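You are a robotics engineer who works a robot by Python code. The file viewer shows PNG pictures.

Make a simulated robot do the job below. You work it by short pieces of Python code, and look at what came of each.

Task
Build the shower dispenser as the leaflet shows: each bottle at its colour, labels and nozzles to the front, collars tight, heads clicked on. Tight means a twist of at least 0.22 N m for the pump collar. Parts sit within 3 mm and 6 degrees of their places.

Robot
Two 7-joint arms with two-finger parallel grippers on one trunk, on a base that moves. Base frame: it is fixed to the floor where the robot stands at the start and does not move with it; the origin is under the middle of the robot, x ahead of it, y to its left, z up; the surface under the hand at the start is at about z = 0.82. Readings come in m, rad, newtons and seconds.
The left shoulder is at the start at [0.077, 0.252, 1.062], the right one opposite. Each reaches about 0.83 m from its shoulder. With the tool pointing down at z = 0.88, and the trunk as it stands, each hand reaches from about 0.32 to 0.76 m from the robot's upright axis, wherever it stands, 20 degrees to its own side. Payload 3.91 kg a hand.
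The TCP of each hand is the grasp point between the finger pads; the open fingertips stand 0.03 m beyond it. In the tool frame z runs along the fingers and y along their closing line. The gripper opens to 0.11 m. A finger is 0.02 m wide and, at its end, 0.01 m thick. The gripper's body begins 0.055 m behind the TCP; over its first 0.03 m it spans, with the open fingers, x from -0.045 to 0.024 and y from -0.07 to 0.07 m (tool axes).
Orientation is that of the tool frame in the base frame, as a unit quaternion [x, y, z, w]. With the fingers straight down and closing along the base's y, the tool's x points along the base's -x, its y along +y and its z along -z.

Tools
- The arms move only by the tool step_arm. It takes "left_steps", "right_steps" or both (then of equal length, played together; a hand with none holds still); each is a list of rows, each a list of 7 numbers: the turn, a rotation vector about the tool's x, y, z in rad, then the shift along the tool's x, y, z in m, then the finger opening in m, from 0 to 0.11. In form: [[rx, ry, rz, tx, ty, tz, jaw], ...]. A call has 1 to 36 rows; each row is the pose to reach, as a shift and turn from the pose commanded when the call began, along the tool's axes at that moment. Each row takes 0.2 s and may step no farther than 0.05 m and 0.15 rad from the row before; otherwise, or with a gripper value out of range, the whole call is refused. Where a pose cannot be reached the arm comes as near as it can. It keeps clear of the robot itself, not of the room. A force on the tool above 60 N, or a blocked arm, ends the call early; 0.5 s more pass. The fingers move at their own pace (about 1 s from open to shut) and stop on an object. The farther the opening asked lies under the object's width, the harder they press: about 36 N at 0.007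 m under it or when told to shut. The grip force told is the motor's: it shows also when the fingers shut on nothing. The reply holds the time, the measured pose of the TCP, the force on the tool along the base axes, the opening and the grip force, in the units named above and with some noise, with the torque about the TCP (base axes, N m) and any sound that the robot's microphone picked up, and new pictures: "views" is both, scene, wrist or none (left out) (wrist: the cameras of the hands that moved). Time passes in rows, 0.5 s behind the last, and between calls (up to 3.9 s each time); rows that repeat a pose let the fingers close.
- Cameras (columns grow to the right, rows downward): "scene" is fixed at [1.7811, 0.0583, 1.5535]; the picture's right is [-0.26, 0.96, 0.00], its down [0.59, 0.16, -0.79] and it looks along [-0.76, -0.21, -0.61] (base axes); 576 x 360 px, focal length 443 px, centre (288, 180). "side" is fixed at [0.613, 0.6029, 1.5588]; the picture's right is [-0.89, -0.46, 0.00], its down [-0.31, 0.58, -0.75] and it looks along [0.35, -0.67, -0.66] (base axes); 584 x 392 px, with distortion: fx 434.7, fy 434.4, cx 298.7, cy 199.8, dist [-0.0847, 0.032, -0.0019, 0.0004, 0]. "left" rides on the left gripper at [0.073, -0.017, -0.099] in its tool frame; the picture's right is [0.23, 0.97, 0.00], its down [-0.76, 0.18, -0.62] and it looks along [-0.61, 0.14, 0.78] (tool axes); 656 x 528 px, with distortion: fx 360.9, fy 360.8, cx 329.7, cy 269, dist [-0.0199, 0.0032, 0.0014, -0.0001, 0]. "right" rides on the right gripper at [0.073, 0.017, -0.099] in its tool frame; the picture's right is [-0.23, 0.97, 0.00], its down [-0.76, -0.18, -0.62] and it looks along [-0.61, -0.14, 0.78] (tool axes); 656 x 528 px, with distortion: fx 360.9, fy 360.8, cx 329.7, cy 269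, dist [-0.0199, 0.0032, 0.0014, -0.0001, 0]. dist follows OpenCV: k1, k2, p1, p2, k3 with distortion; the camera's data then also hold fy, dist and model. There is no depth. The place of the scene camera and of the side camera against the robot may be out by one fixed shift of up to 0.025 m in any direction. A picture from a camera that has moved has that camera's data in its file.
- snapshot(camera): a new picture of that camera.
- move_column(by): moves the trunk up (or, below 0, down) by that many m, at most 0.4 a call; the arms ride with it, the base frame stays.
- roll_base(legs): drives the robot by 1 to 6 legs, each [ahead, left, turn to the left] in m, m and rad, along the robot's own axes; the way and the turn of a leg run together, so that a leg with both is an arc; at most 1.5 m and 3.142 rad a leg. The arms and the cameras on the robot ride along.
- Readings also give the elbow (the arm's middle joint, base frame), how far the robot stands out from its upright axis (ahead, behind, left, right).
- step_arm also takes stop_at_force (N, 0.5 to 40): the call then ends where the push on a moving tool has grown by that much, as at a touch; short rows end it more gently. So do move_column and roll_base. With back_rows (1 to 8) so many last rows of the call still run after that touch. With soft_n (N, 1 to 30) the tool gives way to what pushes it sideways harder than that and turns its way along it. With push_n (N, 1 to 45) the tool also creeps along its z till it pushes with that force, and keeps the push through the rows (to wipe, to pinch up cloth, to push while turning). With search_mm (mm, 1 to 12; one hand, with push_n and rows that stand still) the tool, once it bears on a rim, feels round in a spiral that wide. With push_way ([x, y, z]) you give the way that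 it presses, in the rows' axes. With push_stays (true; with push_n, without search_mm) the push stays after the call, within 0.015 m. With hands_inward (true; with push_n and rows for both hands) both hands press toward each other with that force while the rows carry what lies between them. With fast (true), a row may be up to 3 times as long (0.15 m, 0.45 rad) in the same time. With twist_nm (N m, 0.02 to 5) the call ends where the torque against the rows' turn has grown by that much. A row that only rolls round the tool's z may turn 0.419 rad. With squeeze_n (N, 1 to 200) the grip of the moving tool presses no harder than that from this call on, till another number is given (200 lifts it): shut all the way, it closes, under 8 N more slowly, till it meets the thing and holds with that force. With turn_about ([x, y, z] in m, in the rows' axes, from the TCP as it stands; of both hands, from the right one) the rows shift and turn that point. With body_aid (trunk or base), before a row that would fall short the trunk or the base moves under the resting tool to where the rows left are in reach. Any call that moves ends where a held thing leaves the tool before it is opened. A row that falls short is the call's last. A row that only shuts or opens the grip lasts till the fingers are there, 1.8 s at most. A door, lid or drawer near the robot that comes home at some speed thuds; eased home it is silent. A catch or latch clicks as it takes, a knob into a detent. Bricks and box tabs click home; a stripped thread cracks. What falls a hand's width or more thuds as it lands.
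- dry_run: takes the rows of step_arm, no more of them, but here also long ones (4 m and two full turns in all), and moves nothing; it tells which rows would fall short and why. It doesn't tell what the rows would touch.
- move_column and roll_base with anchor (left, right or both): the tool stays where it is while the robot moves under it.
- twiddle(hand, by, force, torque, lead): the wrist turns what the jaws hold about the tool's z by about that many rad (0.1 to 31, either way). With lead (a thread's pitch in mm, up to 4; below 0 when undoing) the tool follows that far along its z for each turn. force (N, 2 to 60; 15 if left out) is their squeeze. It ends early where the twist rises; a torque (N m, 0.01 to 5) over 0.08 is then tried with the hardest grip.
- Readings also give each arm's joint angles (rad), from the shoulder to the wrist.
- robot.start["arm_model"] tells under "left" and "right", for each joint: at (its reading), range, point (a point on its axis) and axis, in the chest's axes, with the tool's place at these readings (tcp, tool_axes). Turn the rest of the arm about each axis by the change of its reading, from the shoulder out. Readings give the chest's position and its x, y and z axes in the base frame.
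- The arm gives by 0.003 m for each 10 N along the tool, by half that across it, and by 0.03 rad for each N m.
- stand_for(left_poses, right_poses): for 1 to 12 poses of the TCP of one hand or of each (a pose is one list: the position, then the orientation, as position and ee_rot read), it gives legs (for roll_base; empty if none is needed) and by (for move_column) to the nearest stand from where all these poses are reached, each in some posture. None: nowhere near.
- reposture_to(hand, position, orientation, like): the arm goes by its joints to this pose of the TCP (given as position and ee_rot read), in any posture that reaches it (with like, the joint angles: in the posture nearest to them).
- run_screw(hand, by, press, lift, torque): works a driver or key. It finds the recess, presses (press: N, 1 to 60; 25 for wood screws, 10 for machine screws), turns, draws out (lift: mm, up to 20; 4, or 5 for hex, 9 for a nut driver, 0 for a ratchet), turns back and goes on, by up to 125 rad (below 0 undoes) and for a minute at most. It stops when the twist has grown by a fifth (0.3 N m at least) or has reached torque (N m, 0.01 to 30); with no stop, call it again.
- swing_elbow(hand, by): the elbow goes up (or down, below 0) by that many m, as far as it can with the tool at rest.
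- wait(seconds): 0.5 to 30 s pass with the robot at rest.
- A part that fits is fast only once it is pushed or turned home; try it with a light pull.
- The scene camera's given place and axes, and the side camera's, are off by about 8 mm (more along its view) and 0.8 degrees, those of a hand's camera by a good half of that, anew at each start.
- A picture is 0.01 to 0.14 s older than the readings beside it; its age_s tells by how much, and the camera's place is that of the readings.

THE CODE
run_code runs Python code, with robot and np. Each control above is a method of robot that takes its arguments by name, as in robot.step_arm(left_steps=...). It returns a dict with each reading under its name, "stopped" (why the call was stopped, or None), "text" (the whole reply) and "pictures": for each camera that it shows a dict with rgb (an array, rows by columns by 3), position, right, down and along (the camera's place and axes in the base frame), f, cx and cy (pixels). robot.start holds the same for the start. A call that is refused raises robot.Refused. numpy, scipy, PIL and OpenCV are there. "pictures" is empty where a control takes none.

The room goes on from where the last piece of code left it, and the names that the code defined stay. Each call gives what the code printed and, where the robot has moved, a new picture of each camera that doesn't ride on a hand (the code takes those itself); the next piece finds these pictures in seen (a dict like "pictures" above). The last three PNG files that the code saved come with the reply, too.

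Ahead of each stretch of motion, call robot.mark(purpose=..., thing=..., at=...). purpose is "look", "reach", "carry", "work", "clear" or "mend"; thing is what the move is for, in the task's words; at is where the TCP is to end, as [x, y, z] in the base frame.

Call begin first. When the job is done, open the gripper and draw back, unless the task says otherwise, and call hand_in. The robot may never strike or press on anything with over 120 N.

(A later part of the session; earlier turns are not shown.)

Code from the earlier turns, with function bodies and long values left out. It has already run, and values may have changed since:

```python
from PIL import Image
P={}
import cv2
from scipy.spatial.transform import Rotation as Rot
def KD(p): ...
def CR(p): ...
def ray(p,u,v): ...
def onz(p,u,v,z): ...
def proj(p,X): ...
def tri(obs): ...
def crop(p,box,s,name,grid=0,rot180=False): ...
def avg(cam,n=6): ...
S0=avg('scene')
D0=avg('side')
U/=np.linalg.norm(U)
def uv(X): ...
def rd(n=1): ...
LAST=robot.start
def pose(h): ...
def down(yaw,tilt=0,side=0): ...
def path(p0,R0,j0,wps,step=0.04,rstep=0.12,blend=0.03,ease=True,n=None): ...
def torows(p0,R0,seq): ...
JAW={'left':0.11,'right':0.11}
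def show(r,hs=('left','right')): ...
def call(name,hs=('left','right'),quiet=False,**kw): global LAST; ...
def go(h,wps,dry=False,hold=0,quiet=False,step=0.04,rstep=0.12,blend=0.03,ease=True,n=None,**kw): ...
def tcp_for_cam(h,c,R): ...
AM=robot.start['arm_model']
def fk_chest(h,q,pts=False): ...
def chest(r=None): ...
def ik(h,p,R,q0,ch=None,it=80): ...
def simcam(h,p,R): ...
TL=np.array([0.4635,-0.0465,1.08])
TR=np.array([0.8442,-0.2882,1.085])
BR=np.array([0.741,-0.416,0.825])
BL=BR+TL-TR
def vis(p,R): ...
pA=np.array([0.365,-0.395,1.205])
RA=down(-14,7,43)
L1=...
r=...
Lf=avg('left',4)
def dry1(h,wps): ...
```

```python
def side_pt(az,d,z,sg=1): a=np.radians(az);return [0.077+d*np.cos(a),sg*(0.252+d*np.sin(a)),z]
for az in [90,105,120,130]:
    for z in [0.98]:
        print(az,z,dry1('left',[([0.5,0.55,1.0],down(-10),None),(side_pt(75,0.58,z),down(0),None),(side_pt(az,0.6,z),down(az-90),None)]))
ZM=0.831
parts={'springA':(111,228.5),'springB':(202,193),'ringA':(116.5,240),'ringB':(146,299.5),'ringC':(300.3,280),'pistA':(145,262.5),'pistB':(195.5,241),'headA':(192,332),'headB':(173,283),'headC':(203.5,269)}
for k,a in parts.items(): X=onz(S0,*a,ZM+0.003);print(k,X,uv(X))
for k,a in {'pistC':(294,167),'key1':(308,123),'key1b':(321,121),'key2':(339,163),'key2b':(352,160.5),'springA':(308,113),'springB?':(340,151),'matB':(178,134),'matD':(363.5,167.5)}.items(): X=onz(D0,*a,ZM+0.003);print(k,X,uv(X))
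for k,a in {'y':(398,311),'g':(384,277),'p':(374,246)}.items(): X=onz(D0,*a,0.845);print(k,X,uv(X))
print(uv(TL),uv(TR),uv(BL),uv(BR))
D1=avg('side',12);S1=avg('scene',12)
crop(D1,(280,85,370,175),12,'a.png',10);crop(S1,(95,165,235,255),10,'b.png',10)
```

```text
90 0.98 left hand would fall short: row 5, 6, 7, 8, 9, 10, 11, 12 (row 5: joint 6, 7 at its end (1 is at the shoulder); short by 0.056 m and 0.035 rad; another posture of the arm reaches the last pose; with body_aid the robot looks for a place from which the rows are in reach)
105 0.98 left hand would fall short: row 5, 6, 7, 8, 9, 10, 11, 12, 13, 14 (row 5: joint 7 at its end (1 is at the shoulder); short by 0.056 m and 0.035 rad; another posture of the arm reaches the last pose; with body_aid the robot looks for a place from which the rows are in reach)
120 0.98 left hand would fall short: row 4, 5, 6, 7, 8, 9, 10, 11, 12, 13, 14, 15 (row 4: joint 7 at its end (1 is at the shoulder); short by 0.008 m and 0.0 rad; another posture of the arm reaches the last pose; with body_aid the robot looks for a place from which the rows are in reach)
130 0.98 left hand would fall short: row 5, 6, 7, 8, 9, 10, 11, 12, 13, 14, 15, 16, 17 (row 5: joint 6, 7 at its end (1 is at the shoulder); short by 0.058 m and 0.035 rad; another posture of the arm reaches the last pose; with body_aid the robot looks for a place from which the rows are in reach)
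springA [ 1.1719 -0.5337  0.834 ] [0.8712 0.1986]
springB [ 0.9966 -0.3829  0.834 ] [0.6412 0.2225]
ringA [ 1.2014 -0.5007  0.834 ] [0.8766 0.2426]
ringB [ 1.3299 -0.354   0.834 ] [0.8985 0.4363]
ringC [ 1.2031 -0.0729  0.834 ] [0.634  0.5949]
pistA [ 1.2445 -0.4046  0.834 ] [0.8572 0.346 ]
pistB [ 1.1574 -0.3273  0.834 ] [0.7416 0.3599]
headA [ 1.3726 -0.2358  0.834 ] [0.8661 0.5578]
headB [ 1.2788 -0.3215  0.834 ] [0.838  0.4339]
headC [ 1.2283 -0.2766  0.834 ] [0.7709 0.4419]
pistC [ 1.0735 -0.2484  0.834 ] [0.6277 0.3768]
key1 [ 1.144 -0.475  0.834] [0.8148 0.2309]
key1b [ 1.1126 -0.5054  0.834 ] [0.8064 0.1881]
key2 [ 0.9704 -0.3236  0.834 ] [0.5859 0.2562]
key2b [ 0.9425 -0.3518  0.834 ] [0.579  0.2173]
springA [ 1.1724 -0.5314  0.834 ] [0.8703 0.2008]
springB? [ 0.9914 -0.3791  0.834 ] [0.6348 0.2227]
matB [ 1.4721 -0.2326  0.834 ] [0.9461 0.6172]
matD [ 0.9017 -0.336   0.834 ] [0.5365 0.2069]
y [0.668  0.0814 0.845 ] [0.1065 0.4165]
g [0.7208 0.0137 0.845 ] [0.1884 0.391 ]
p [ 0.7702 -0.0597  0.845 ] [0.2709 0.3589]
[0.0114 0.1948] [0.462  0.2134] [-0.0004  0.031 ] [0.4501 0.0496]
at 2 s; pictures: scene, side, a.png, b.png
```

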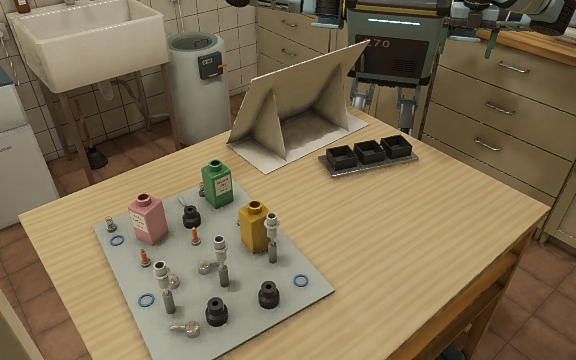

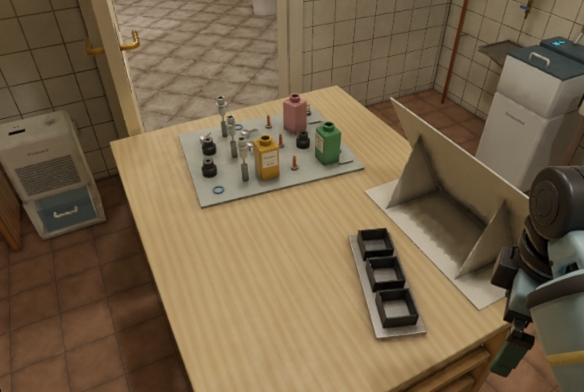

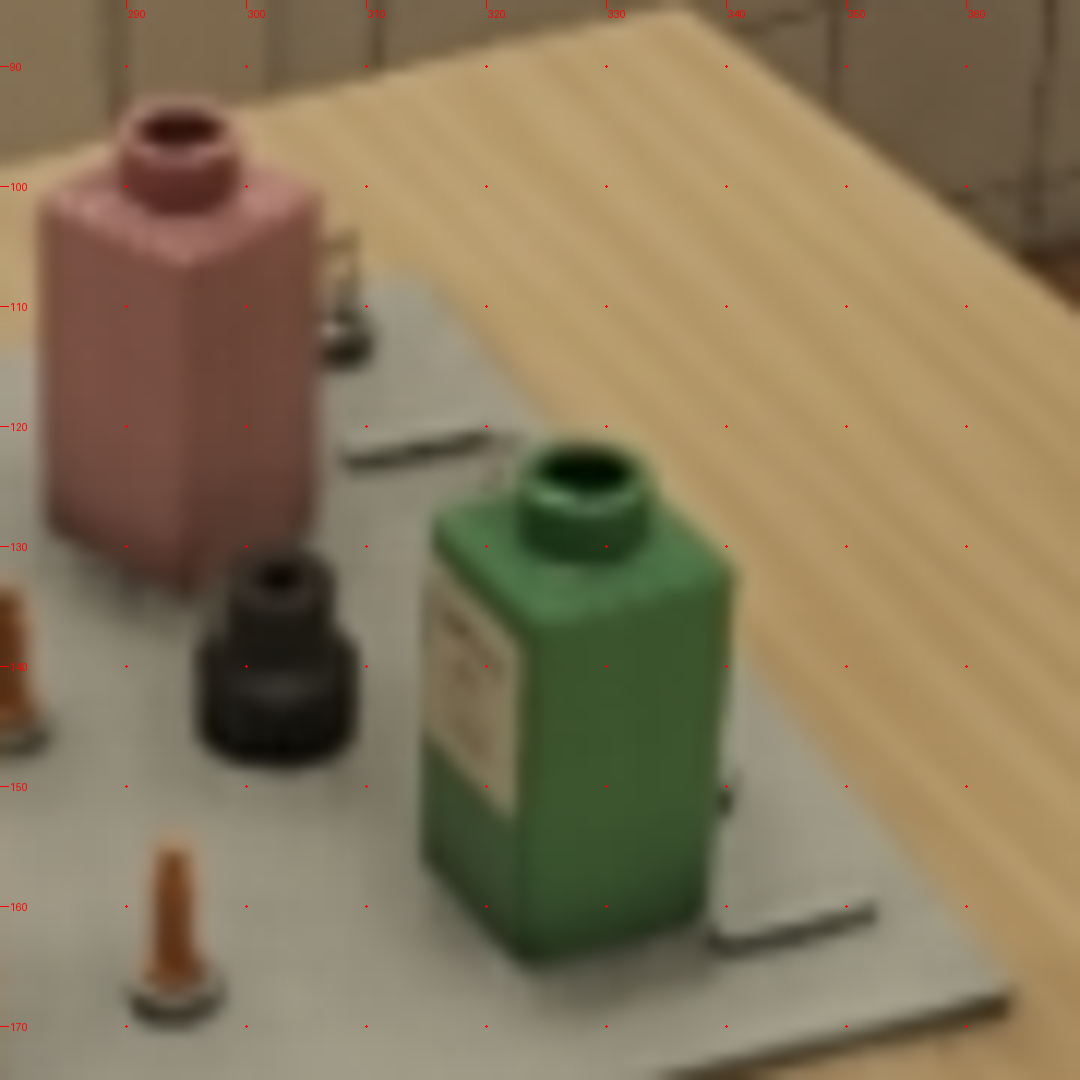

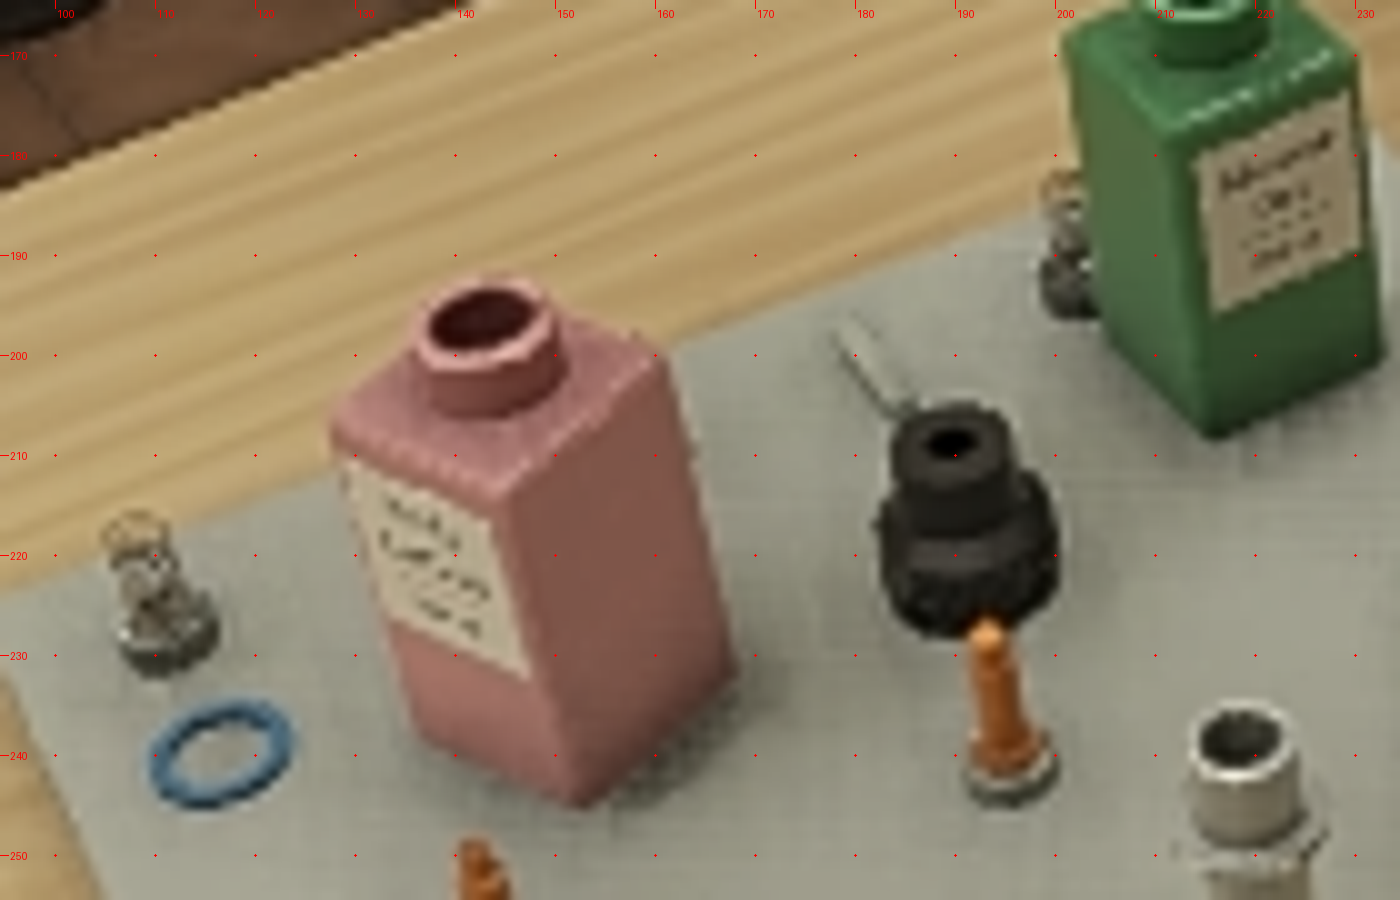

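```python
def allik(h,p,R,ch=None,n=60,seed=0):
    rg=np.array(AM[h]['range']);rng=np.random.default_rng(seed);out=[]
    cp,cR=ch or chest()
    for i in range(n):
        q,e=ik(h,p,R,rng.uniform(rg[:,0],rg[:,1]),ch,it=40)
        if e<1e-3:
            o=fk_chest(h,q,True)[2];out.append((q,cR@o[3]+cp))
    return out
for az in [55,90,125]:
    p=side_pt(az,0.58,0.97,-1)
    sol=allik('right',p,down(-90),n=80)
    sol.sort(key=lambda s:-s[1][2])
    print('az',az,np.round(p,3),len(sol))
    for q,el in sol[::max(1,len(sol)//12)]: print('   ',q.round(2),el.round(2))
```

```text
az 55 [ 0.41  -0.727  0.97 ] 49
    [-0.08  2.44 -0.72  1.02  0.02  1.21 -2.54] [ 0.24 -0.48  1.24]
    [-0.19  2.52 -0.88  1.02 -2.86 -1.23  0.47] [ 0.27 -0.46  1.24]
    [ 2.73  0.51  1.96  1.02 -2.4  -1.34  0.26] [ 0.31 -0.44  1.21]
    [ 2.69  0.49  1.91  1.02  0.82  1.38 -2.92] [ 0.32 -0.43  1.2 ]
    [ 0.19  1.94  0.11  1.02  2.01 -1.52  1.09] [ 0.15 -0.56  1.16]
    [ 2.39  0.45  1.53  1.02 -1.81 -1.63  0.09] [ 0.35 -0.42  1.14]
    [ 2.94  1.4  -2.25  1.02 -1.53  1.74 -1.99] [ 0.15 -0.58  1.11]
    [ 2.87  1.4  -2.15  1.02  1.59 -1.76  1.15] [ 0.15 -0.58  1.1 ]
    [ 2.56  1.42 -1.75  1.02  1.49 -1.81  1.15] [ 0.15 -0.58  1.09]
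    [-1.08  1.73  2.04  1.02  1.35 -1.89  1.13] [ 0.16 -0.58  1.07]
    [ 2.09  0.51  1.15  1.02 -1.3  -1.92  0.1 ] [ 0.35 -0.44  1.06]
    [ 1.65  1.33 -0.5   1.02  1.13 -2.01  1.09] [ 0.17 -0.57  1.04]
    [ 1.65  1.33 -0.5   1.02  1.13 -2.01  1.09] [ 0.17 -0.57  1.04]
az 90 [ 0.077 -0.832  0.97 ] 62
    [ 0.36  2.22 -1.64  1.02 -2.86 -1.23 -0.14] [ 0.11 -0.53  1.24]
    [ 0.27  2.22 -1.67  1.02  0.39  1.25  2.94] [ 0.12 -0.54  1.23]
    [ 1.22  2.18 -1.35  1.02 -0.85  1.38 -2.75] [-0.02 -0.54  1.2 ]
    [2.89 0.98 1.31 1.02 1.03 1.47 2.69] [ 0.19 -0.54  1.18]
    [-0.39  2.14 -1.87  1.02  1.18  1.54  2.65] [ 0.2  -0.55  1.16]
    [2.57 1.03 1.24 1.02 1.36 1.64 2.62] [ 0.2  -0.55  1.13]
    [2.35 1.07 1.21 1.02 1.57 1.77 2.6 ] [ 0.21 -0.56  1.1 ]
    [-1.15  1.09  1.93  1.02  1.5  -1.81  0.54] [-0.05 -0.56  1.09]
    [2.26 1.09 1.21 1.02 1.65 1.82 2.61] [ 0.2  -0.56  1.09]
    [-0.99  1.11  1.94  1.02 -1.79  1.89 -2.62] [-0.05 -0.56  1.07]
    [-0.85  1.14  1.93  1.02  1.23 -1.96  0.51] [-0.04 -0.57  1.05]
    [-0.74  1.15  1.92  1.02  1.14 -2.    0.48] [-0.03 -0.57  1.04]
    [ 1.87  1.15  1.22  1.02 -1.13 -2.01 -0.48] [ 0.18 -0.57  1.04]
az 125 [-0.256 -0.727  0.97 ] 39
    [ 1.13  2.36 -2.55  1.02  0.21  1.22  2.43] [-0.06 -0.5   1.24]
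    [ 1.33  2.53 -2.24  1.02  2.83 -1.23 -0.45] [-0.12 -0.46  1.24]
    [ 1.37  2.56 -2.18  1.02  2.73 -1.25 -0.4 ] [-0.13 -0.46  1.23]
    [-1.15  0.46  1.75  1.02  1.62 -1.74 -0.07] [-0.2  -0.43  1.11]
    [-1.15  0.46  1.75  1.02  1.62 -1.74 -0.07] [-0.2  -0.43  1.11]
    [1.35 1.74 2.21 1.02 1.54 1.75 1.99] [ 0.01 -0.58  1.1 ]
    [ 1.67  1.72  1.8   1.02 -1.5  -1.81 -1.15] [ 0.   -0.58  1.09]
    [2.13 1.72 1.2  1.02 1.77 1.88 2.  ] [-0.   -0.58  1.07]
    [2.44 1.75 0.8  1.02 1.88 1.94 2.02] [-0.01 -0.58  1.06]
    [-0.92  0.53  2.05  1.02  1.22 -1.97 -0.11] [-0.2  -0.44  1.05]
    [-0.56  1.36 -2.57  1.02  1.97  1.99  2.04] [-0.01 -0.57  1.05]
    [2.62 1.8  0.5  1.02 2.01 2.   2.05] [-0.02 -0.57  1.04]
    [ 2.62  1.8   0.49  1.02 -1.13 -2.01 -1.09] [-0.02 -0.57  1.04]
at 2 s; pictures: none, as the robot has not moved
```

```python
# hand-camera rays against fixed-camera triangulation
obs={'stand2':([(S1,368,124),(D1,478.5,309.5)],[(Lf,76,18)]),
'hold2':([(S1,418.5,158.5),(D1,376,338)],[(Lf,240,215.5)]),
'TL':([(S1,370,40.5),(D1,560,220)],[(L1,504,39)]),
'tabcorner':([(S1,550,208)],[(Lf,451,319.5)])}
for k,(a,b) in obs.items():
    if len(a)==2:
        X,_=tri(a);print(k,X,onz(*b[0],X[2]),onz(*b[0],X[2])-X)
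    else: print(k,onz(*a[0],0.822),onz(*b[0],0.822))
print('BL',onz(L1,239,10,0.824),uv(onz(L1,239,10,0.824)),'BR',onz(L1,239,303,0.824),uv(onz(L1,239,303,0.824)),onz(S1,227,143,0.824))
print('front edge',[uv(onz(L1,*a,0.82)) for a in [(170,0),(183,170),(203,362)]],[uv(onz(P['right'],*a,0.82)) for a in [(241,0),(200,215),(170,365)]])
print('short edge',[uv(onz(Lf,*a,0.82)) for a in [(137,0),(300,165),(451,319.5)]],[uv(onz(L1,*a,0.82)) for a in [(335,0),(440,28)]])
print('shelf',[uv(onz(L1,*a,z)) for z in(0.1,0.2) for a in [(108,40),(130,180),(148,268)]])
# leaflet features triangulated between the two right-camera pictures
crop(L1,(60,0,260,380),3,'a.png',20);crop(P['right'],(140,0,400,380),3,'b.png',20)
print(LAST['stands out'],LAST['right_elbow'])
```

```text
stand2 [ 0.5229 -0.0162  0.8216] [ 0.4947 -0.0189  0.8216] [-0.0282 -0.0027  0.    ]
hold2 [0.6869 0.146  0.8288] [0.6585 0.1387 0.8288] [-0.0284 -0.0073  0.    ]
TL [ 0.4635 -0.0465  1.072 ] [ 0.4888 -0.0264  1.072 ] [0.0253 0.0201 0.    ]
tabcorner [0.81   0.4706 0.822 ] [0.772  0.4631 0.822 ]
BL [ 0.3906 -0.1739  0.824 ] [0.0242 0.0486] BR [ 0.7378 -0.4149  0.824 ] [0.4468 0.0486] [ 0.7471 -0.4136  0.824 ]
front edge [array([ 0.0285, -0.0319]), array([ 0.2091, -0.0308]), array([ 0.5478, -0.0216])] [array([ 0.1228, -0.0218]), array([ 0.3162, -0.02  ]), array([ 0.5888, -0.021 ])]
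short edge [array([-0.0293,  0.2647]), array([-0.0278,  0.464 ]), array([-0.025 ,  0.7916])] [array([-0.0143,  0.2066]), array([-0.0225,  0.4923])]
shelf [array([0.0722, 0.1087]), array([0.4388, 0.1135]), array([0.7527, 0.1296]), array([0.0723, 0.0801]), array([0.4077, 0.0845]), array([0.695 , 0.0992])]
[0.546, 0.312, 0.511, 0.642] [0.1356, -0.5786, 1.0996]
at 2 s; pictures: a.png, b.png
```

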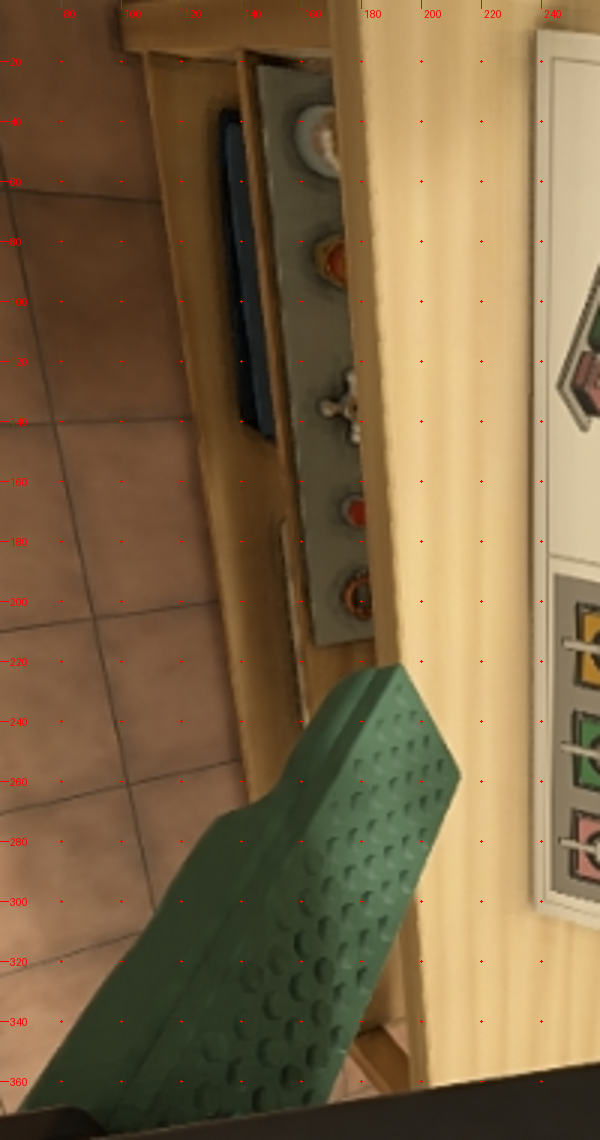

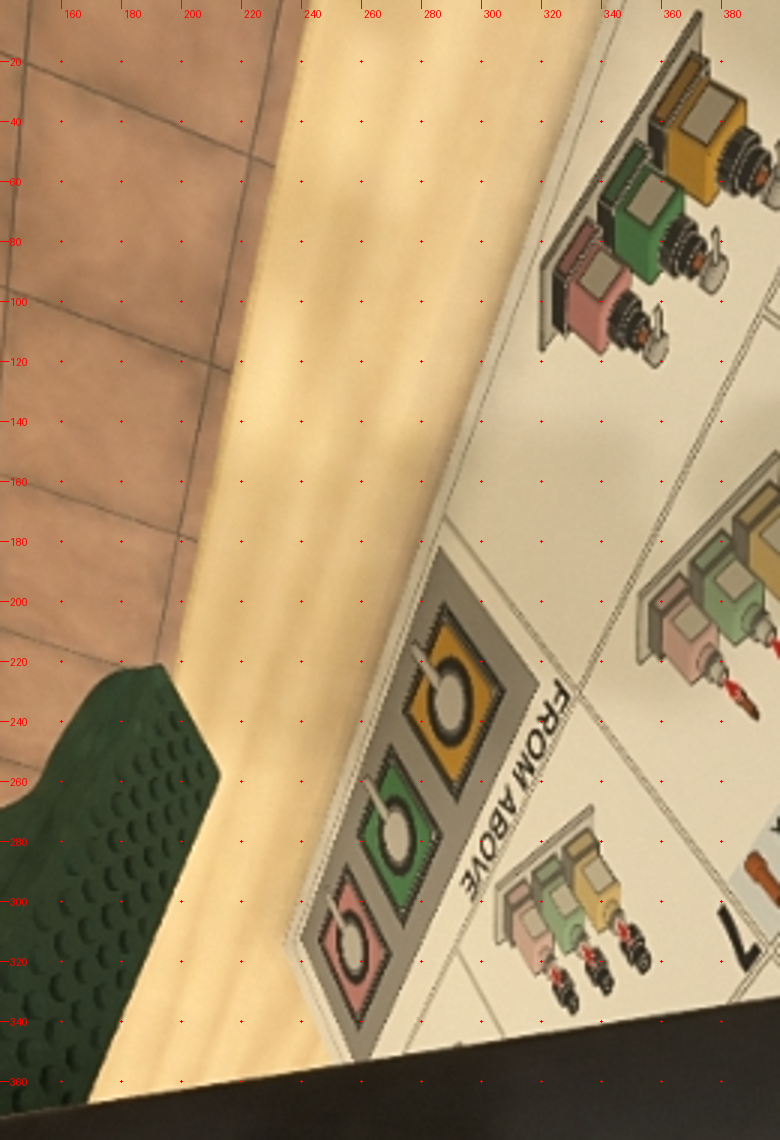

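```python
def onu(p,a,b,u0):
    o,d=ray(p,a,b);t=(u0-uv(o)[0])/(d[:2]@U);X=o+t*d;return np.r_[uv(X),X[2]]
for a in [(100,17),(100,0),(108,17)]: print(a,uv(onz(L1,*a,0)))
for a in [(177,347),(186,342),(192,362),(197,358)]:
    print(a,[onu(L1,*a,u0) for u0 in (0.93,0.97)])
for z in [0.1,0.15,0.2,0.3,0.4,0.5]: print(z,'low shelf',uv(onz(L1,125,145,z)),'mid shelf',uv(onz(L1,152,145,z)))
crop(L1,(80,0,200,60),10,'a.png',10);crop(L1,(130,280,230,380),9,'b.png',10);crop(Lf,(300,60,470,330),4,'c.png',20)
```

```text
(100, 17) [0.02   0.1256]
(100, 0) [-0.019   0.1317]
(108, 17) [0.017  0.1456]
(177, 347) [array([0.93  , 0.1105, 0.3409]), array([0.97  , 0.1263, 0.2972])]
(186, 342) [array([0.93  , 0.144 , 0.3347]), array([0.97  , 0.1614, 0.2908])]
(192, 362) [array([0.93  , 0.1181, 0.4323]), array([0.97  , 0.1342, 0.3929])]
(197, 358) [array([0.93  , 0.1383, 0.425 ]), array([0.97  , 0.1554, 0.3853])]
0.1 low shelf [0.335  0.1137] mid shelf [0.3385 0.1898]
0.15 low shelf [0.3239 0.0992] mid shelf [0.3272 0.172 ]
0.2 low shelf [0.3128 0.0846] mid shelf [0.3159 0.1543]
0.3 low shelf [0.2905 0.0556] mid shelf [0.2934 0.1187]
0.4 low shelf [0.2683 0.0265] mid shelf [0.2708 0.0832]
0.5 low shelf [ 0.246  -0.0026] mid shelf [0.2483 0.0477]
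at 2 s; pictures: a.png, b.png, c.png
```

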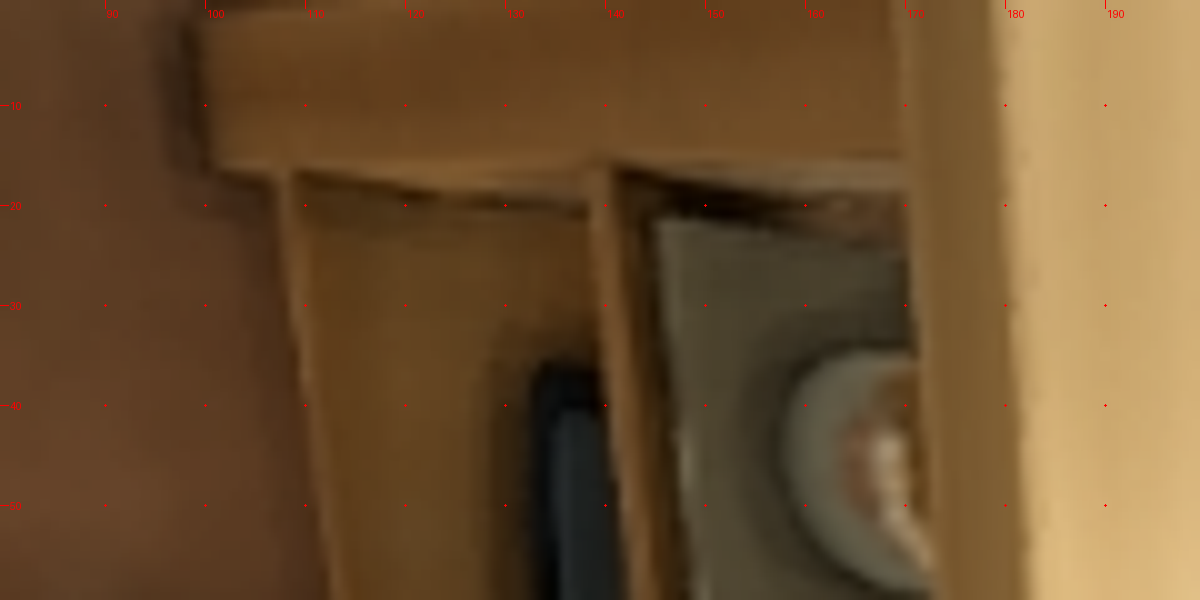

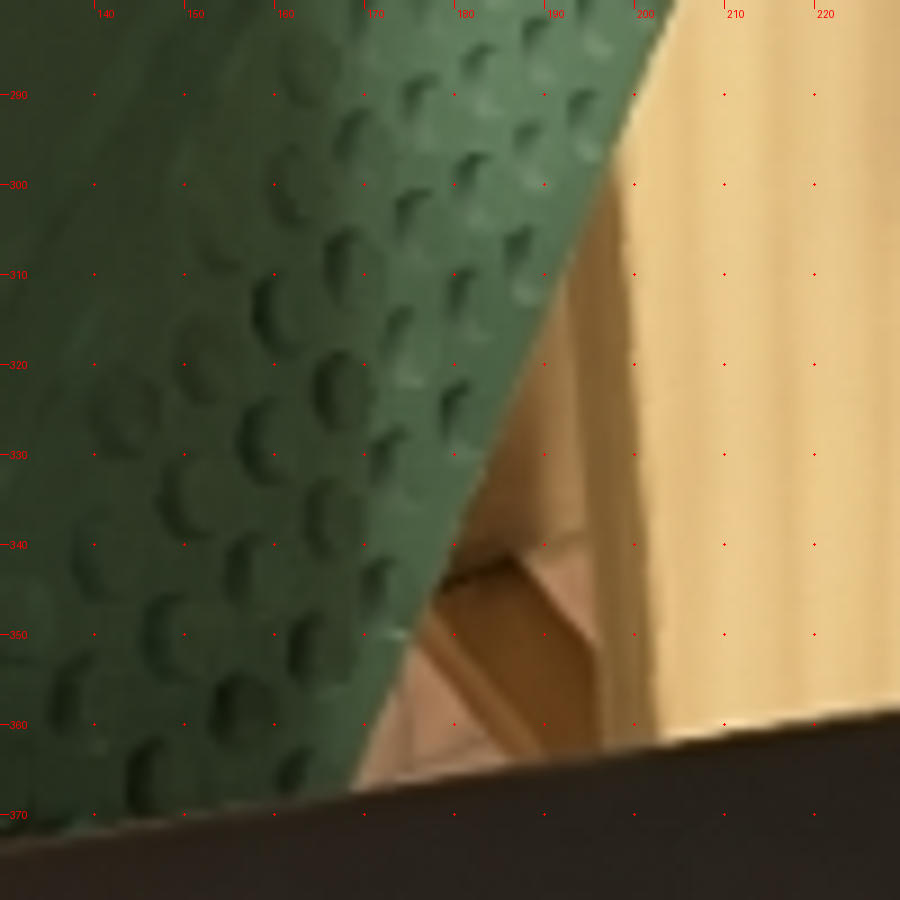

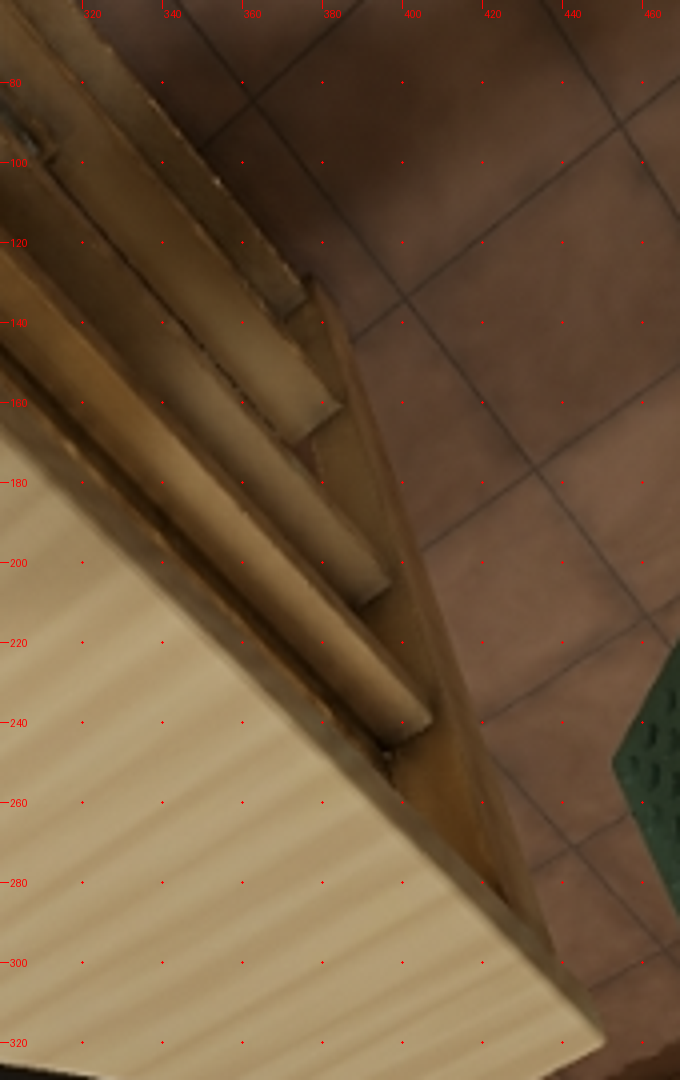

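```python
def ang(p,a,b,z):
    A=onz(p,*a,z);B=onz(p,*b,z);d=B-A;return round(np.degrees(np.arctan2(d[1],d[0])),1),round(np.linalg.norm(d),4)
print('yellow label edge',ang(D1,(261.5,179.5),(279,176),0.83),ang(S1,(241,241),(253,253),0.83))
print('green label edge',ang(S1,(216,208),(232.5,200.5),0.83),ang(D1,(324,165.5),(338.5,161),0.83))
print('pink',ang(S1,(136,238.5),(152.5,245.3),0.83),ang(S1,(152.5,245.3),(168,232),0.83))
print('holder',ang(D1,(348.5,235),(376,338),0.83),ang(D1,(376,338),(425.5,332),0.83),ang(Lf,(4,220),(193,137),0.83))
print('table u',np.degrees(np.arctan2(U[1],U[0])))
for r,p in [(robot.start,P['right']),(LAST,L1)]:
    R=Rot.from_quat(r['right_ee_rot']);print(R.inv().apply(p['position']-np.array(r['right_position'])),R.inv().apply(p['along']))
robot.mark(purpose='reach',thing='yellow bottle (raise the trunk to clear the leaflet)',at=[0.496,0.209,1.22])
r=call('move_column',by=0.12)
print(r['chest position'],r['chest axes'],r['trunk travel left (down, up)'],r['stands out'])
Lf2=avg('left',4);Image.fromarray(Lf2['rgb']).save('l.png')
```

```text
yellow label edge (np.float64(-134.2), np.float64(0.0491)) (np.float64(54.1), np.float64(0.0469))
green label edge (np.float64(142.2), np.float64(0.0474)) (np.float64(-125.4), np.float64(0.0473))
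pink (np.float64(78.8), np.float64(0.0477)) (np.float64(163.9), np.float64(0.0494))
holder (np.float64(123.8), np.float64(0.2728)) (np.float64(-145.5), np.float64(0.0974)) (np.float64(124.2), np.float64(0.2703))
table u -34.77129164814443
[ 0.0738  0.0188 -0.0973] [-0.6066 -0.14    0.7825]
[ 0.0709  0.0166 -0.0964] [-0.607  -0.1396  0.7824]
t 4.1 stopped: None base [-0.0006, 0.0026, 0.001]
  left [0.496, 0.2089, 1.2211] ypr [ 0.1  0.3 -0.2] F [-0.3, 0.5, -0.1] T [-0.02, 0.0, -0.02] w 0.1104 g 0.0 q [2.232, 0.63, -1.318, 1.538, -1.325, 1.995, -2.15]
  right [0.3674, -0.3952, 1.3219] ypr [-13.8  -6.7  43.2] F [-0.3, 0.1, 0.4] T [0.03, 0.0, -0.01] w 0.11 g 0.1 q [1.717, 1.206, -0.288, 1.707, -0.979, 1.967, -2.084]
[0.0312, -0.0, 1.1953] [[0.9325, 0.0, -0.3612], [0.0, 1.0, 0.0], [0.3612, 0.0, 0.9325]] [-0.445, 0.069] [0.549, 0.28, 0.5, 0.63]
at 4 s; pictures: scene, side, l.png
```

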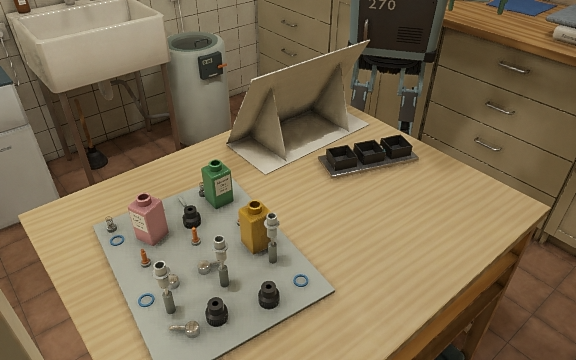

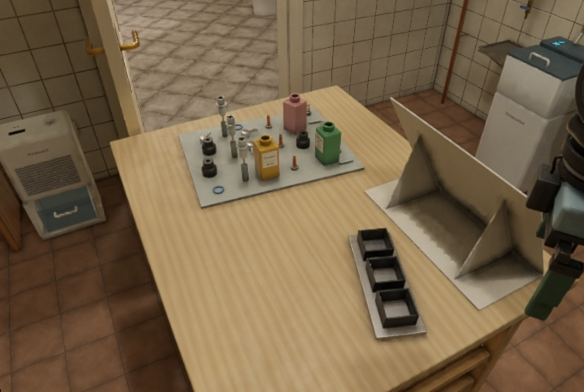

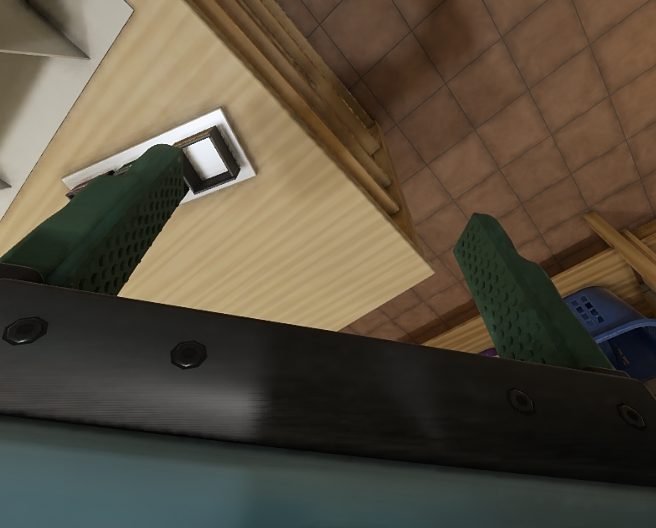

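```python
LOG=[]
def logcam(h='left'):
    p=robot.snapshot(camera=h)['pictures'][h]
    LOG.append((h,np.array(LAST[h+'_position']),Rot.from_quat(LAST[h+'_ee_rot']),np.array(p['position']),CR(p),np.array(LAST[h+'_joint angles']),chest()))
    return p
logcam()
for r,p in [(robot.start,P['left']),(LAST,Lf2)]:
    R=Rot.from_quat(r['left_ee_rot']);print(R.inv().apply(p['position']-np.array(r['left_position'])),R.inv().apply(p['along']))
pT=np.array([0.19,0.72,1.12]);RT=down(-95)
sol=allik('left',pT,RT,n=120);sol.sort(key=lambda s:-s[1][2])
for q,el in sol[:14]: print(q.round(2),el.round(2))
for n,(uu,vv,z,yaw) in {'yslot':(0.09,0.41,0.95,-21),'yslot hi':(0.09,0.41,1.08,-21),'pslot':(0.25,0.35,0.95,-21),'springB':(0.62,0.21,0.88,-120),'body3':(0.85,0.48,0.97,-120),'ringC':(0.61,0.585,0.86,-90)}.items():
    sol=allik('left',[uu-0.43,vv+0.28,z],down(yaw),n=50);sol=[s for s in sol if s[0][5]>0 and s[0][1]>1.57];sol.sort(key=lambda s:-s[1][2])
    print(n,len(sol),[ (q.round(2),el.round(2)) for q,el in sol[:2]])
```

```text
[ 0.0721 -0.0155 -0.0992] [-0.6082  0.1406  0.7813]
[ 0.0719 -0.0162 -0.0978] [-0.6083  0.1424  0.7808]
[ 0.23  2.56 -1.2   1.53 -0.08  1.02  0.27] [0.1  0.46 1.45]
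[ 0.32  2.53 -1.16  1.53 -0.22  1.03  0.37] [0.07 0.47 1.44]
[ 0.42  2.49 -1.12  1.53 -0.36  1.06  0.47] [0.05 0.48 1.44]
[ 2.94  0.48  1.73  1.53  0.55  1.11 -0.19] [0.2  0.43 1.42]
[ 0.56  2.43 -1.07  1.53 -0.55  1.11  0.6 ] [0.02 0.49 1.42]
[ 0.67  2.39 -1.04  1.53  2.45 -1.18 -2.45] [-0.    0.5   1.41]
[ 0.77  2.34 -1.02  1.53  2.34 -1.23 -2.38] [-0.02  0.51  1.39]
[ 0.85  2.31 -1.    1.53  2.26 -1.29 -2.33] [-0.03  0.52  1.38]
[ 2.61  0.46  1.54  1.53  0.95  1.33 -0.44] [0.27 0.43 1.37]
[ 0.98  2.26 -0.99  1.53 -1.    1.37  0.88] [-0.05  0.53  1.35]
[ 2.46  0.47  1.46  1.53 -2.04 -1.45  2.63] [0.29 0.43 1.33]
[ 2.46  0.47  1.46  1.53  1.1   1.46 -0.52] [0.29 0.43 1.33]
[ 2.43  0.48  1.44  1.53  1.14  1.49 -0.53] [0.3  0.43 1.32]
[ 2.4   0.48  1.43  1.53 -1.98 -1.51  2.6 ] [0.3  0.43 1.32]
yslot 12 [(array([ 1.49,  2.54, -2.46,  1.02, -0.46,  1.  ,  0.7 ]), array([-0.2 ,  0.46,  1.28])), (array([ 1.52,  2.57, -2.41,  1.02, -0.55,  1.02,  0.74]), array([-0.2 ,  0.45,  1.28]))]
yslot hi 9 [(array([ 1.18,  2.54, -2.46,  0.99, -0.17,  1.2 ,  0.56]), array([-0.16,  0.46,  1.35])), (array([ 1.2 ,  2.57, -2.41,  0.99, -0.24,  1.21,  0.59]), array([-0.16,  0.45,  1.35]))]
pslot 4 [(array([ 1.02,  2.56, -2.26,  1.8 , -0.37,  0.55,  0.96]), array([-0.13,  0.45,  1.39])), (array([ 1.02,  2.56, -2.25,  1.8 , -0.39,  0.55,  0.97]), array([-0.13,  0.45,  1.39]))]
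springB 7 [(array([-0.13,  2.39, -0.84,  2.36, -2.63,  0.11,  2.62]), array([0.18, 0.5 , 1.38])), (array([-0.09,  2.36, -0.84,  2.36, -2.37,  0.13,  2.34]), array([0.16, 0.5 , 1.38]))]
body3 6 [(array([-0.8 ,  2.05,  0.33,  0.6 , -0.7 ,  1.28,  0.31]), array([0.21, 0.54, 1.22])), (array([-0.82,  2.03,  0.41,  0.6 , -0.78,  1.3 ,  0.32]), array([0.21, 0.54, 1.22]))]
ringC 0 []
at 4 s; pictures: none, as the robot has not moved
```

```python
robot.mark(purpose='reach',thing='yellow bottle',at=[0.19,0.72,1.12])
r=call('reposture_to','left',hand='left',position=[0.19,0.72,1.12],orientation=list(down(-95).as_quat()),like=[0.45,2.46,-1.1,1.53,-0.4,1.08,0.5])
print(r['left_elbow'],r['stands out'],r['chest position'])
logcam();Lc=avg('left',4);crop(Lc,(0,0,656,400),2,'l.png',40)
```

```text
t 9.3 stopped: None base [-0.0006, 0.0026, 0.001]
  left [0.1895, 0.7194, 1.1199] ypr [-94.9  -0.1   0.1] F [-0.2, 0.5, 0.2] T [0.01, -0.01, -0.01] w 0.1104 g 0.1 q [0.447, 2.48, -1.11, 1.524, -0.391, 1.073, 0.49]
[0.0433, 0.4772, 1.432] [0.396, 0.28, 0.822, 0.629] [0.0314, 0.0006, 1.1946]
at 9 s; pictures: scene, side, l.png
```

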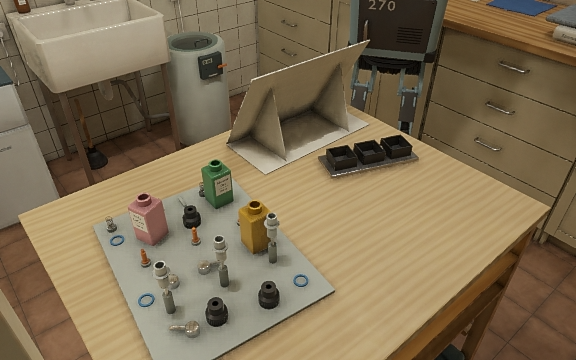

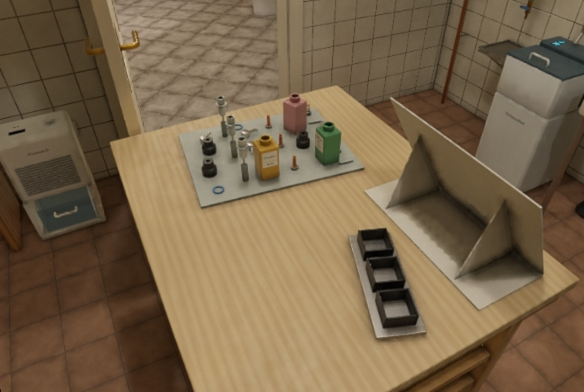

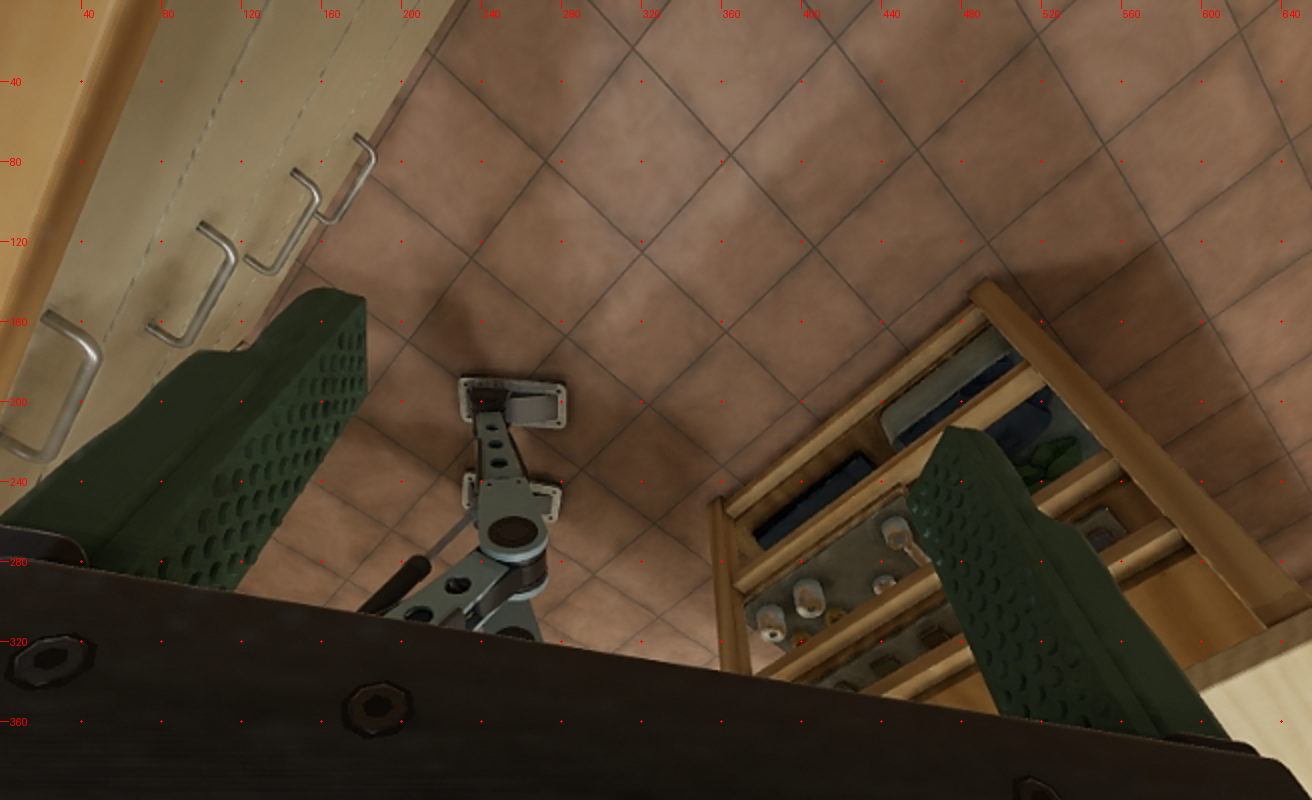

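```python
def onax(p,a,b,k,val):
    o,d=ray(p,a,b);return o+d*(val-o[k])/d[k]
print('feet',[onz(Lc,*a,0.01) for a in [(229,188),(282,192),(282,213),(229,210),(279,243),(278,260)]])
print('knee',[onax(Lc,273,267,1,y) for y in (0.14,0.18)], onax(Lc,256,266,1,0.17))
print('table legs',[uv(onz(Lc,*a,0)) for a in [(354,250),(361,247),(484,144),(492,138)]])
print('cab',[uv(onz(Lc,*a,0)) for a in [(232,0),(130,160)]])
S2=avg('scene',4)
for a in [(352,55),(432,58),(350,5),(441,10),(360,100),(410,110)]:
    print(a,[onax(S2,*a,0,x) for x in (0.0,0.1)])
crop(S2,(320,0,470,140),7,'a.png',10)
for a in [(346,14),(447,14),(348,76),(429,84)]:
    print('start',a,[onax(S0,*a,0,x) for x in (0.0,0.1)])
```

```text
feet [array([-0.0961,  0.1556,  0.01  ]), array([0.0966, 0.1666, 0.01  ]), array([0.1021, 0.0781, 0.01  ]), array([-0.0987,  0.0629,  0.01  ]), array([ 0.0987, -0.0633,  0.01  ]), array([ 0.0994, -0.1513,  0.01  ])]
knee [array([0.1137, 0.14  , 0.4166]), array([0.1178, 0.18  , 0.4655])] [0.0715 0.17   0.457 ]
table legs [array([-0.0245,  0.1514]), array([-0.0142,  0.1819]), array([-0.018,  0.768]), array([-0.0162,  0.798 ])]
cab [array([-0.8695,  0.5174]), array([-0.878 , -0.1091])]
(352, 55) [array([ 0.    , -0.1506,  0.8353]), array([ 0.1   , -0.1389,  0.8756])]
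(432, 58) [array([0.    , 0.1675, 0.8567]), array([0.1   , 0.1614, 0.8958])]
(350, 5) [array([ 0.    , -0.1762,  1.0348]), array([ 0.1   , -0.1631,  1.0639])]
(441, 10) [array([0.    , 0.1641, 1.0428]), array([0.1   , 0.1581, 1.0715])]
(360, 100) [array([ 0.    , -0.0973,  0.6348]), array([ 0.1   , -0.0886,  0.6864])]
(410, 110) [array([0.    , 0.1215, 0.6167]), array([0.1   , 0.118 , 0.6693])]
start (346, 14) [array([ 0.    , -0.1891,  0.9993]), array([ 0.1   , -0.1752,  1.0305])]
start (447, 14) [array([0.    , 0.1883, 1.0301]), array([0.1   , 0.181 , 1.0595])]
start (348, 76) [array([-0.    , -0.1595,  0.7407]), array([ 0.1   , -0.1473,  0.7863])]
start (429, 84) [array([-0.    ,  0.177 ,  0.7458]), array([0.1   , 0.1703, 0.7911])]
at 9 s; pictures: a.png
```

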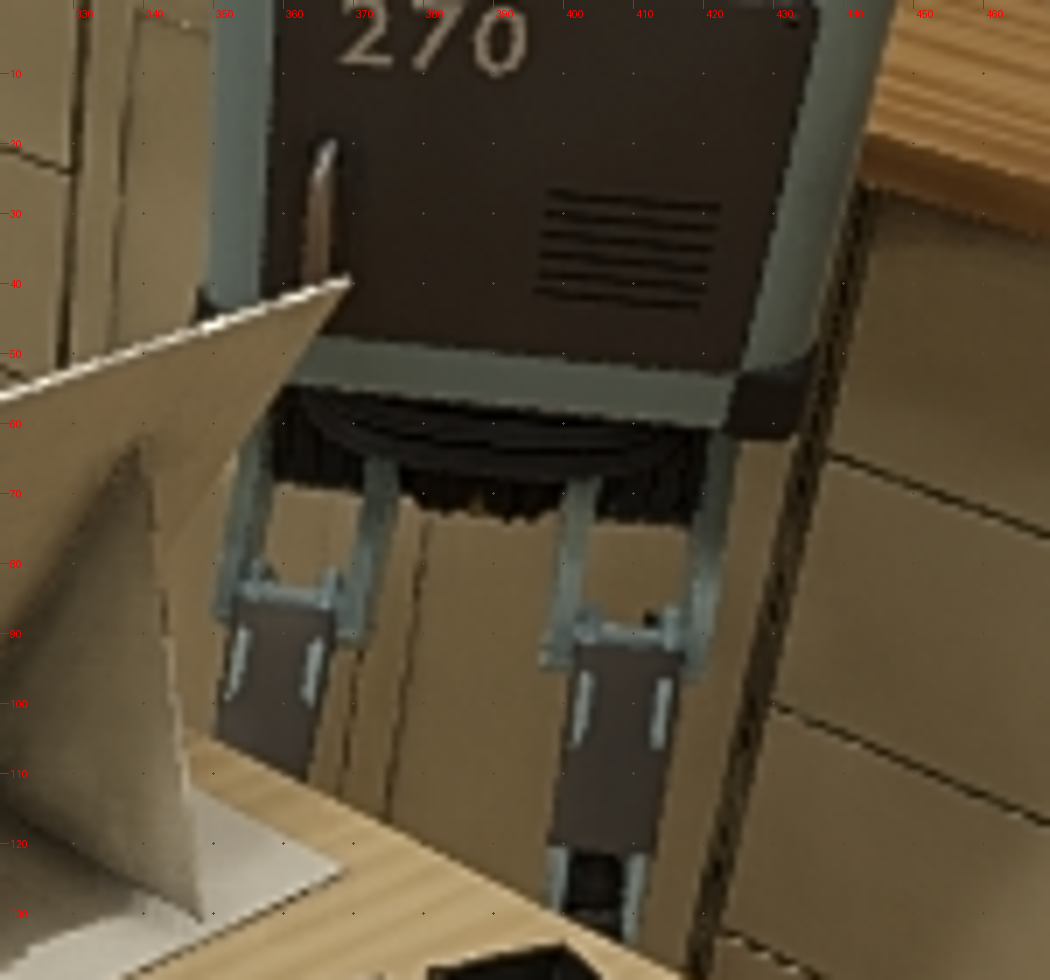

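```python
def simpath(h,q0,seq,ch):
    q=np.array(q0,float);out=[]
    for p,R,j in seq:
        q,e=ik(h,p,R,q,ch);out.append((q.copy(),e))
    return out
st=robot.start
seq=path(np.array(st['right_position']),Rot.from_quat(st['right_ee_rot']),0.11,[(pA,RA,None)],0.01,0.03)
print('min-norm',simpath('right',st['right_joint angles'],seq,chest(st))[-1][0].round(2),' real [2.485 1.442 -1.005 1.754 -0.78 1.803 -2.201]')
print('column',ik('right',pA+[0,0,0.12],RA,[2.485,1.442,-1.005,1.754,-0.78,1.803,-2.201])[0].round(2),' real [1.717 1.206 -0.288 1.707 -0.979 1.967 -2.084]', LAST['right_joint angles'],LAST['right_elbow'])
cpR,cRR=chest()
cpR=cpR-np.array([-0.0006,0.0026,0])
def ch_at(us,vs,hd):
    # chest pose in table coords with the left shoulder at (us,vs)
    Rz=Rot.from_euler('z',hd,degrees=True).as_matrix();cR=Rz@cRR;sh=cR@np.array([0.02,0.252,0])
    cp=np.array([us-sh[0],vs-sh[1],cpR[2]]);return cp,cR
T={'yslot':(0.09,0.41,0.95),'gslot':(0.17,0.38,0.95),'pslot':(0.25,0.35,0.95),'yhi':(0.09,0.41,1.08),'springB':(0.62,0.21,0.88),'springA':(0.85,0.19,0.88),'body3':(0.85,0.48,0.97),'ringC':(0.61,0.585,0.86),'col2':(0.79,0.55,0.87),'green':(0.6,0.27,0.93)}
for hd in [10,25,40]:
    ch=ch_at(0.5,0.0,hd);print('hd',hd,'axis',(ch[0]-Rot.from_euler('z',hd,degrees=True).apply(cpR))[:2])
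    for n,t in T.items():
        az=np.degrees(np.arctan2(t[1]-0.0,t[0]-0.5));R=down(az-180)
        sol=allik('left',t,R,ch,n=40);s2=[s for s in sol if s[0][1]>1.57 and s[0][0]<1.9];s1=[s for s in sol if s[0][1]<1.57 and s[0][0]>1]
        f=lambda S:(len(S),np.round([min(s[1][2] for s in S),max(s[1][2] for s in S)],2)) if S else None
        print('   ',n,round(az-hd),'b2',f(s2),'b1',f(s1))
```

```text
min-norm [ 2.29  1.42 -0.78  1.76 -0.8   1.82 -2.17]  real [2.485 1.442 -1.005 1.754 -0.78 1.803 -2.201]
column [ 2.35  1.4  -1.12  1.71 -0.81  1.77 -2.25]  real [1.717 1.206 -0.288 1.707 -0.979 1.967 -2.084] [1.737, 1.203, -0.291, 1.705, -0.977, 1.974, -2.077] [0.1828, -0.5594, 1.1888]
hd 10 axis [ 0.4936 -0.255 ]
    yslot 125 b2 (7, array([1.19, 1.26])) b1 None
    gslot 121 b2 (3, array([1.19, 1.34])) b1 (9, array([1.11, 1.24]))
    pslot 116 b2 (2, array([1.2 , 1.29])) b1 (10, array([1.06, 1.31]))
    yhi 125 b2 (6, array([1.2 , 1.35])) b1 None
    springB 50 b2 (3, array([1.21, 1.37])) b1 (11, array([0.96, 1.37]))
    springA 18 b2 (7, array([1.18, 1.34])) b1 (5, array([1.25, 1.31]))
    body3 44 b2 (9, array([1.19, 1.29])) b1 (14, array([1.06, 1.26]))
    ringC 69 b2 (6, array([1.17, 1.21])) b1 (12, array([1.02, 1.2 ]))
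    col2 52 b2 (3, array([1.17, 1.17])) b1 (17, array([1.07, 1.16]))
    green 60 b2 (3, array([1.22, 1.42])) b1 (10, array([1.  , 1.42]))
hd 25 axis [ 0.5598 -0.248 ]
    yslot 110 b2 (3, array([1.19, 1.24])) b1 (8, array([1.13, 1.22]))
    gslot 106 b2 (3, array([1.21, 1.31])) b1 (8, array([1.07, 1.25]))
    pslot 101 b2 (5, array([1.28, 1.35])) b1 (11, array([1.02, 1.35]))
    yhi 110 b2 (3, array([1.21, 1.29])) b1 (11, array([1.17, 1.26]))
    springB 35 b2 (3, array([1.22, 1.37])) b1 (3, array([1.22, 1.34]))
    springA 3 b2 (9, array([1.19, 1.31])) b1 (3, array([1.02, 1.28]))
    body3 29 b2 (8, array([1.19, 1.29])) b1 (15, array([1.06, 1.27]))
    ringC 54 b2 (7, array([1.17, 1.21])) b1 (13, array([1.02, 1.19]))
    col2 37 b2 (5, array([1.17, 1.17])) b1 (16, array([1.07, 1.16]))
    green 45 b2 (3, array([1.25, 1.42])) b1 (10, array([1. , 1.3]))
hd 40 axis [ 0.6219 -0.2241]
    yslot 95 b2 (3, array([1.23, 1.29])) b1 (8, array([1.08, 1.26]))
    gslot 91 b2 (2, array([1.22, 1.34])) b1 (9, array([1.03, 1.26]))
    pslot 86 b2 (1, array([1.37, 1.37])) b1 (9, array([1.02, 1.24]))
    yhi 95 b2 (4, array([1.21, 1.32])) b1 (13, array([1.15, 1.32]))
    springB 20 b2 (6, array([1.17, 1.36])) b1 (4, array([1.2, 1.3]))
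    springA -12 b2 (7, array([1.19, 1.23])) b1 (10, array([0.96, 1.3 ]))
    body3 14 b2 (9, array([1.19, 1.25])) b1 (11, array([1.06, 1.26]))
    ringC 39 b2 (7, array([1.18, 1.2 ])) b1 (17, array([1.02, 1.19]))
    col2 22 b2 None b1 (15, array([1.07, 1.16]))
    green 30 b2 (3, array([1.28, 1.41])) b1 (3, array([1.3, 1.4]))
at 9 s; pictures: none, as the robot has not moved
```

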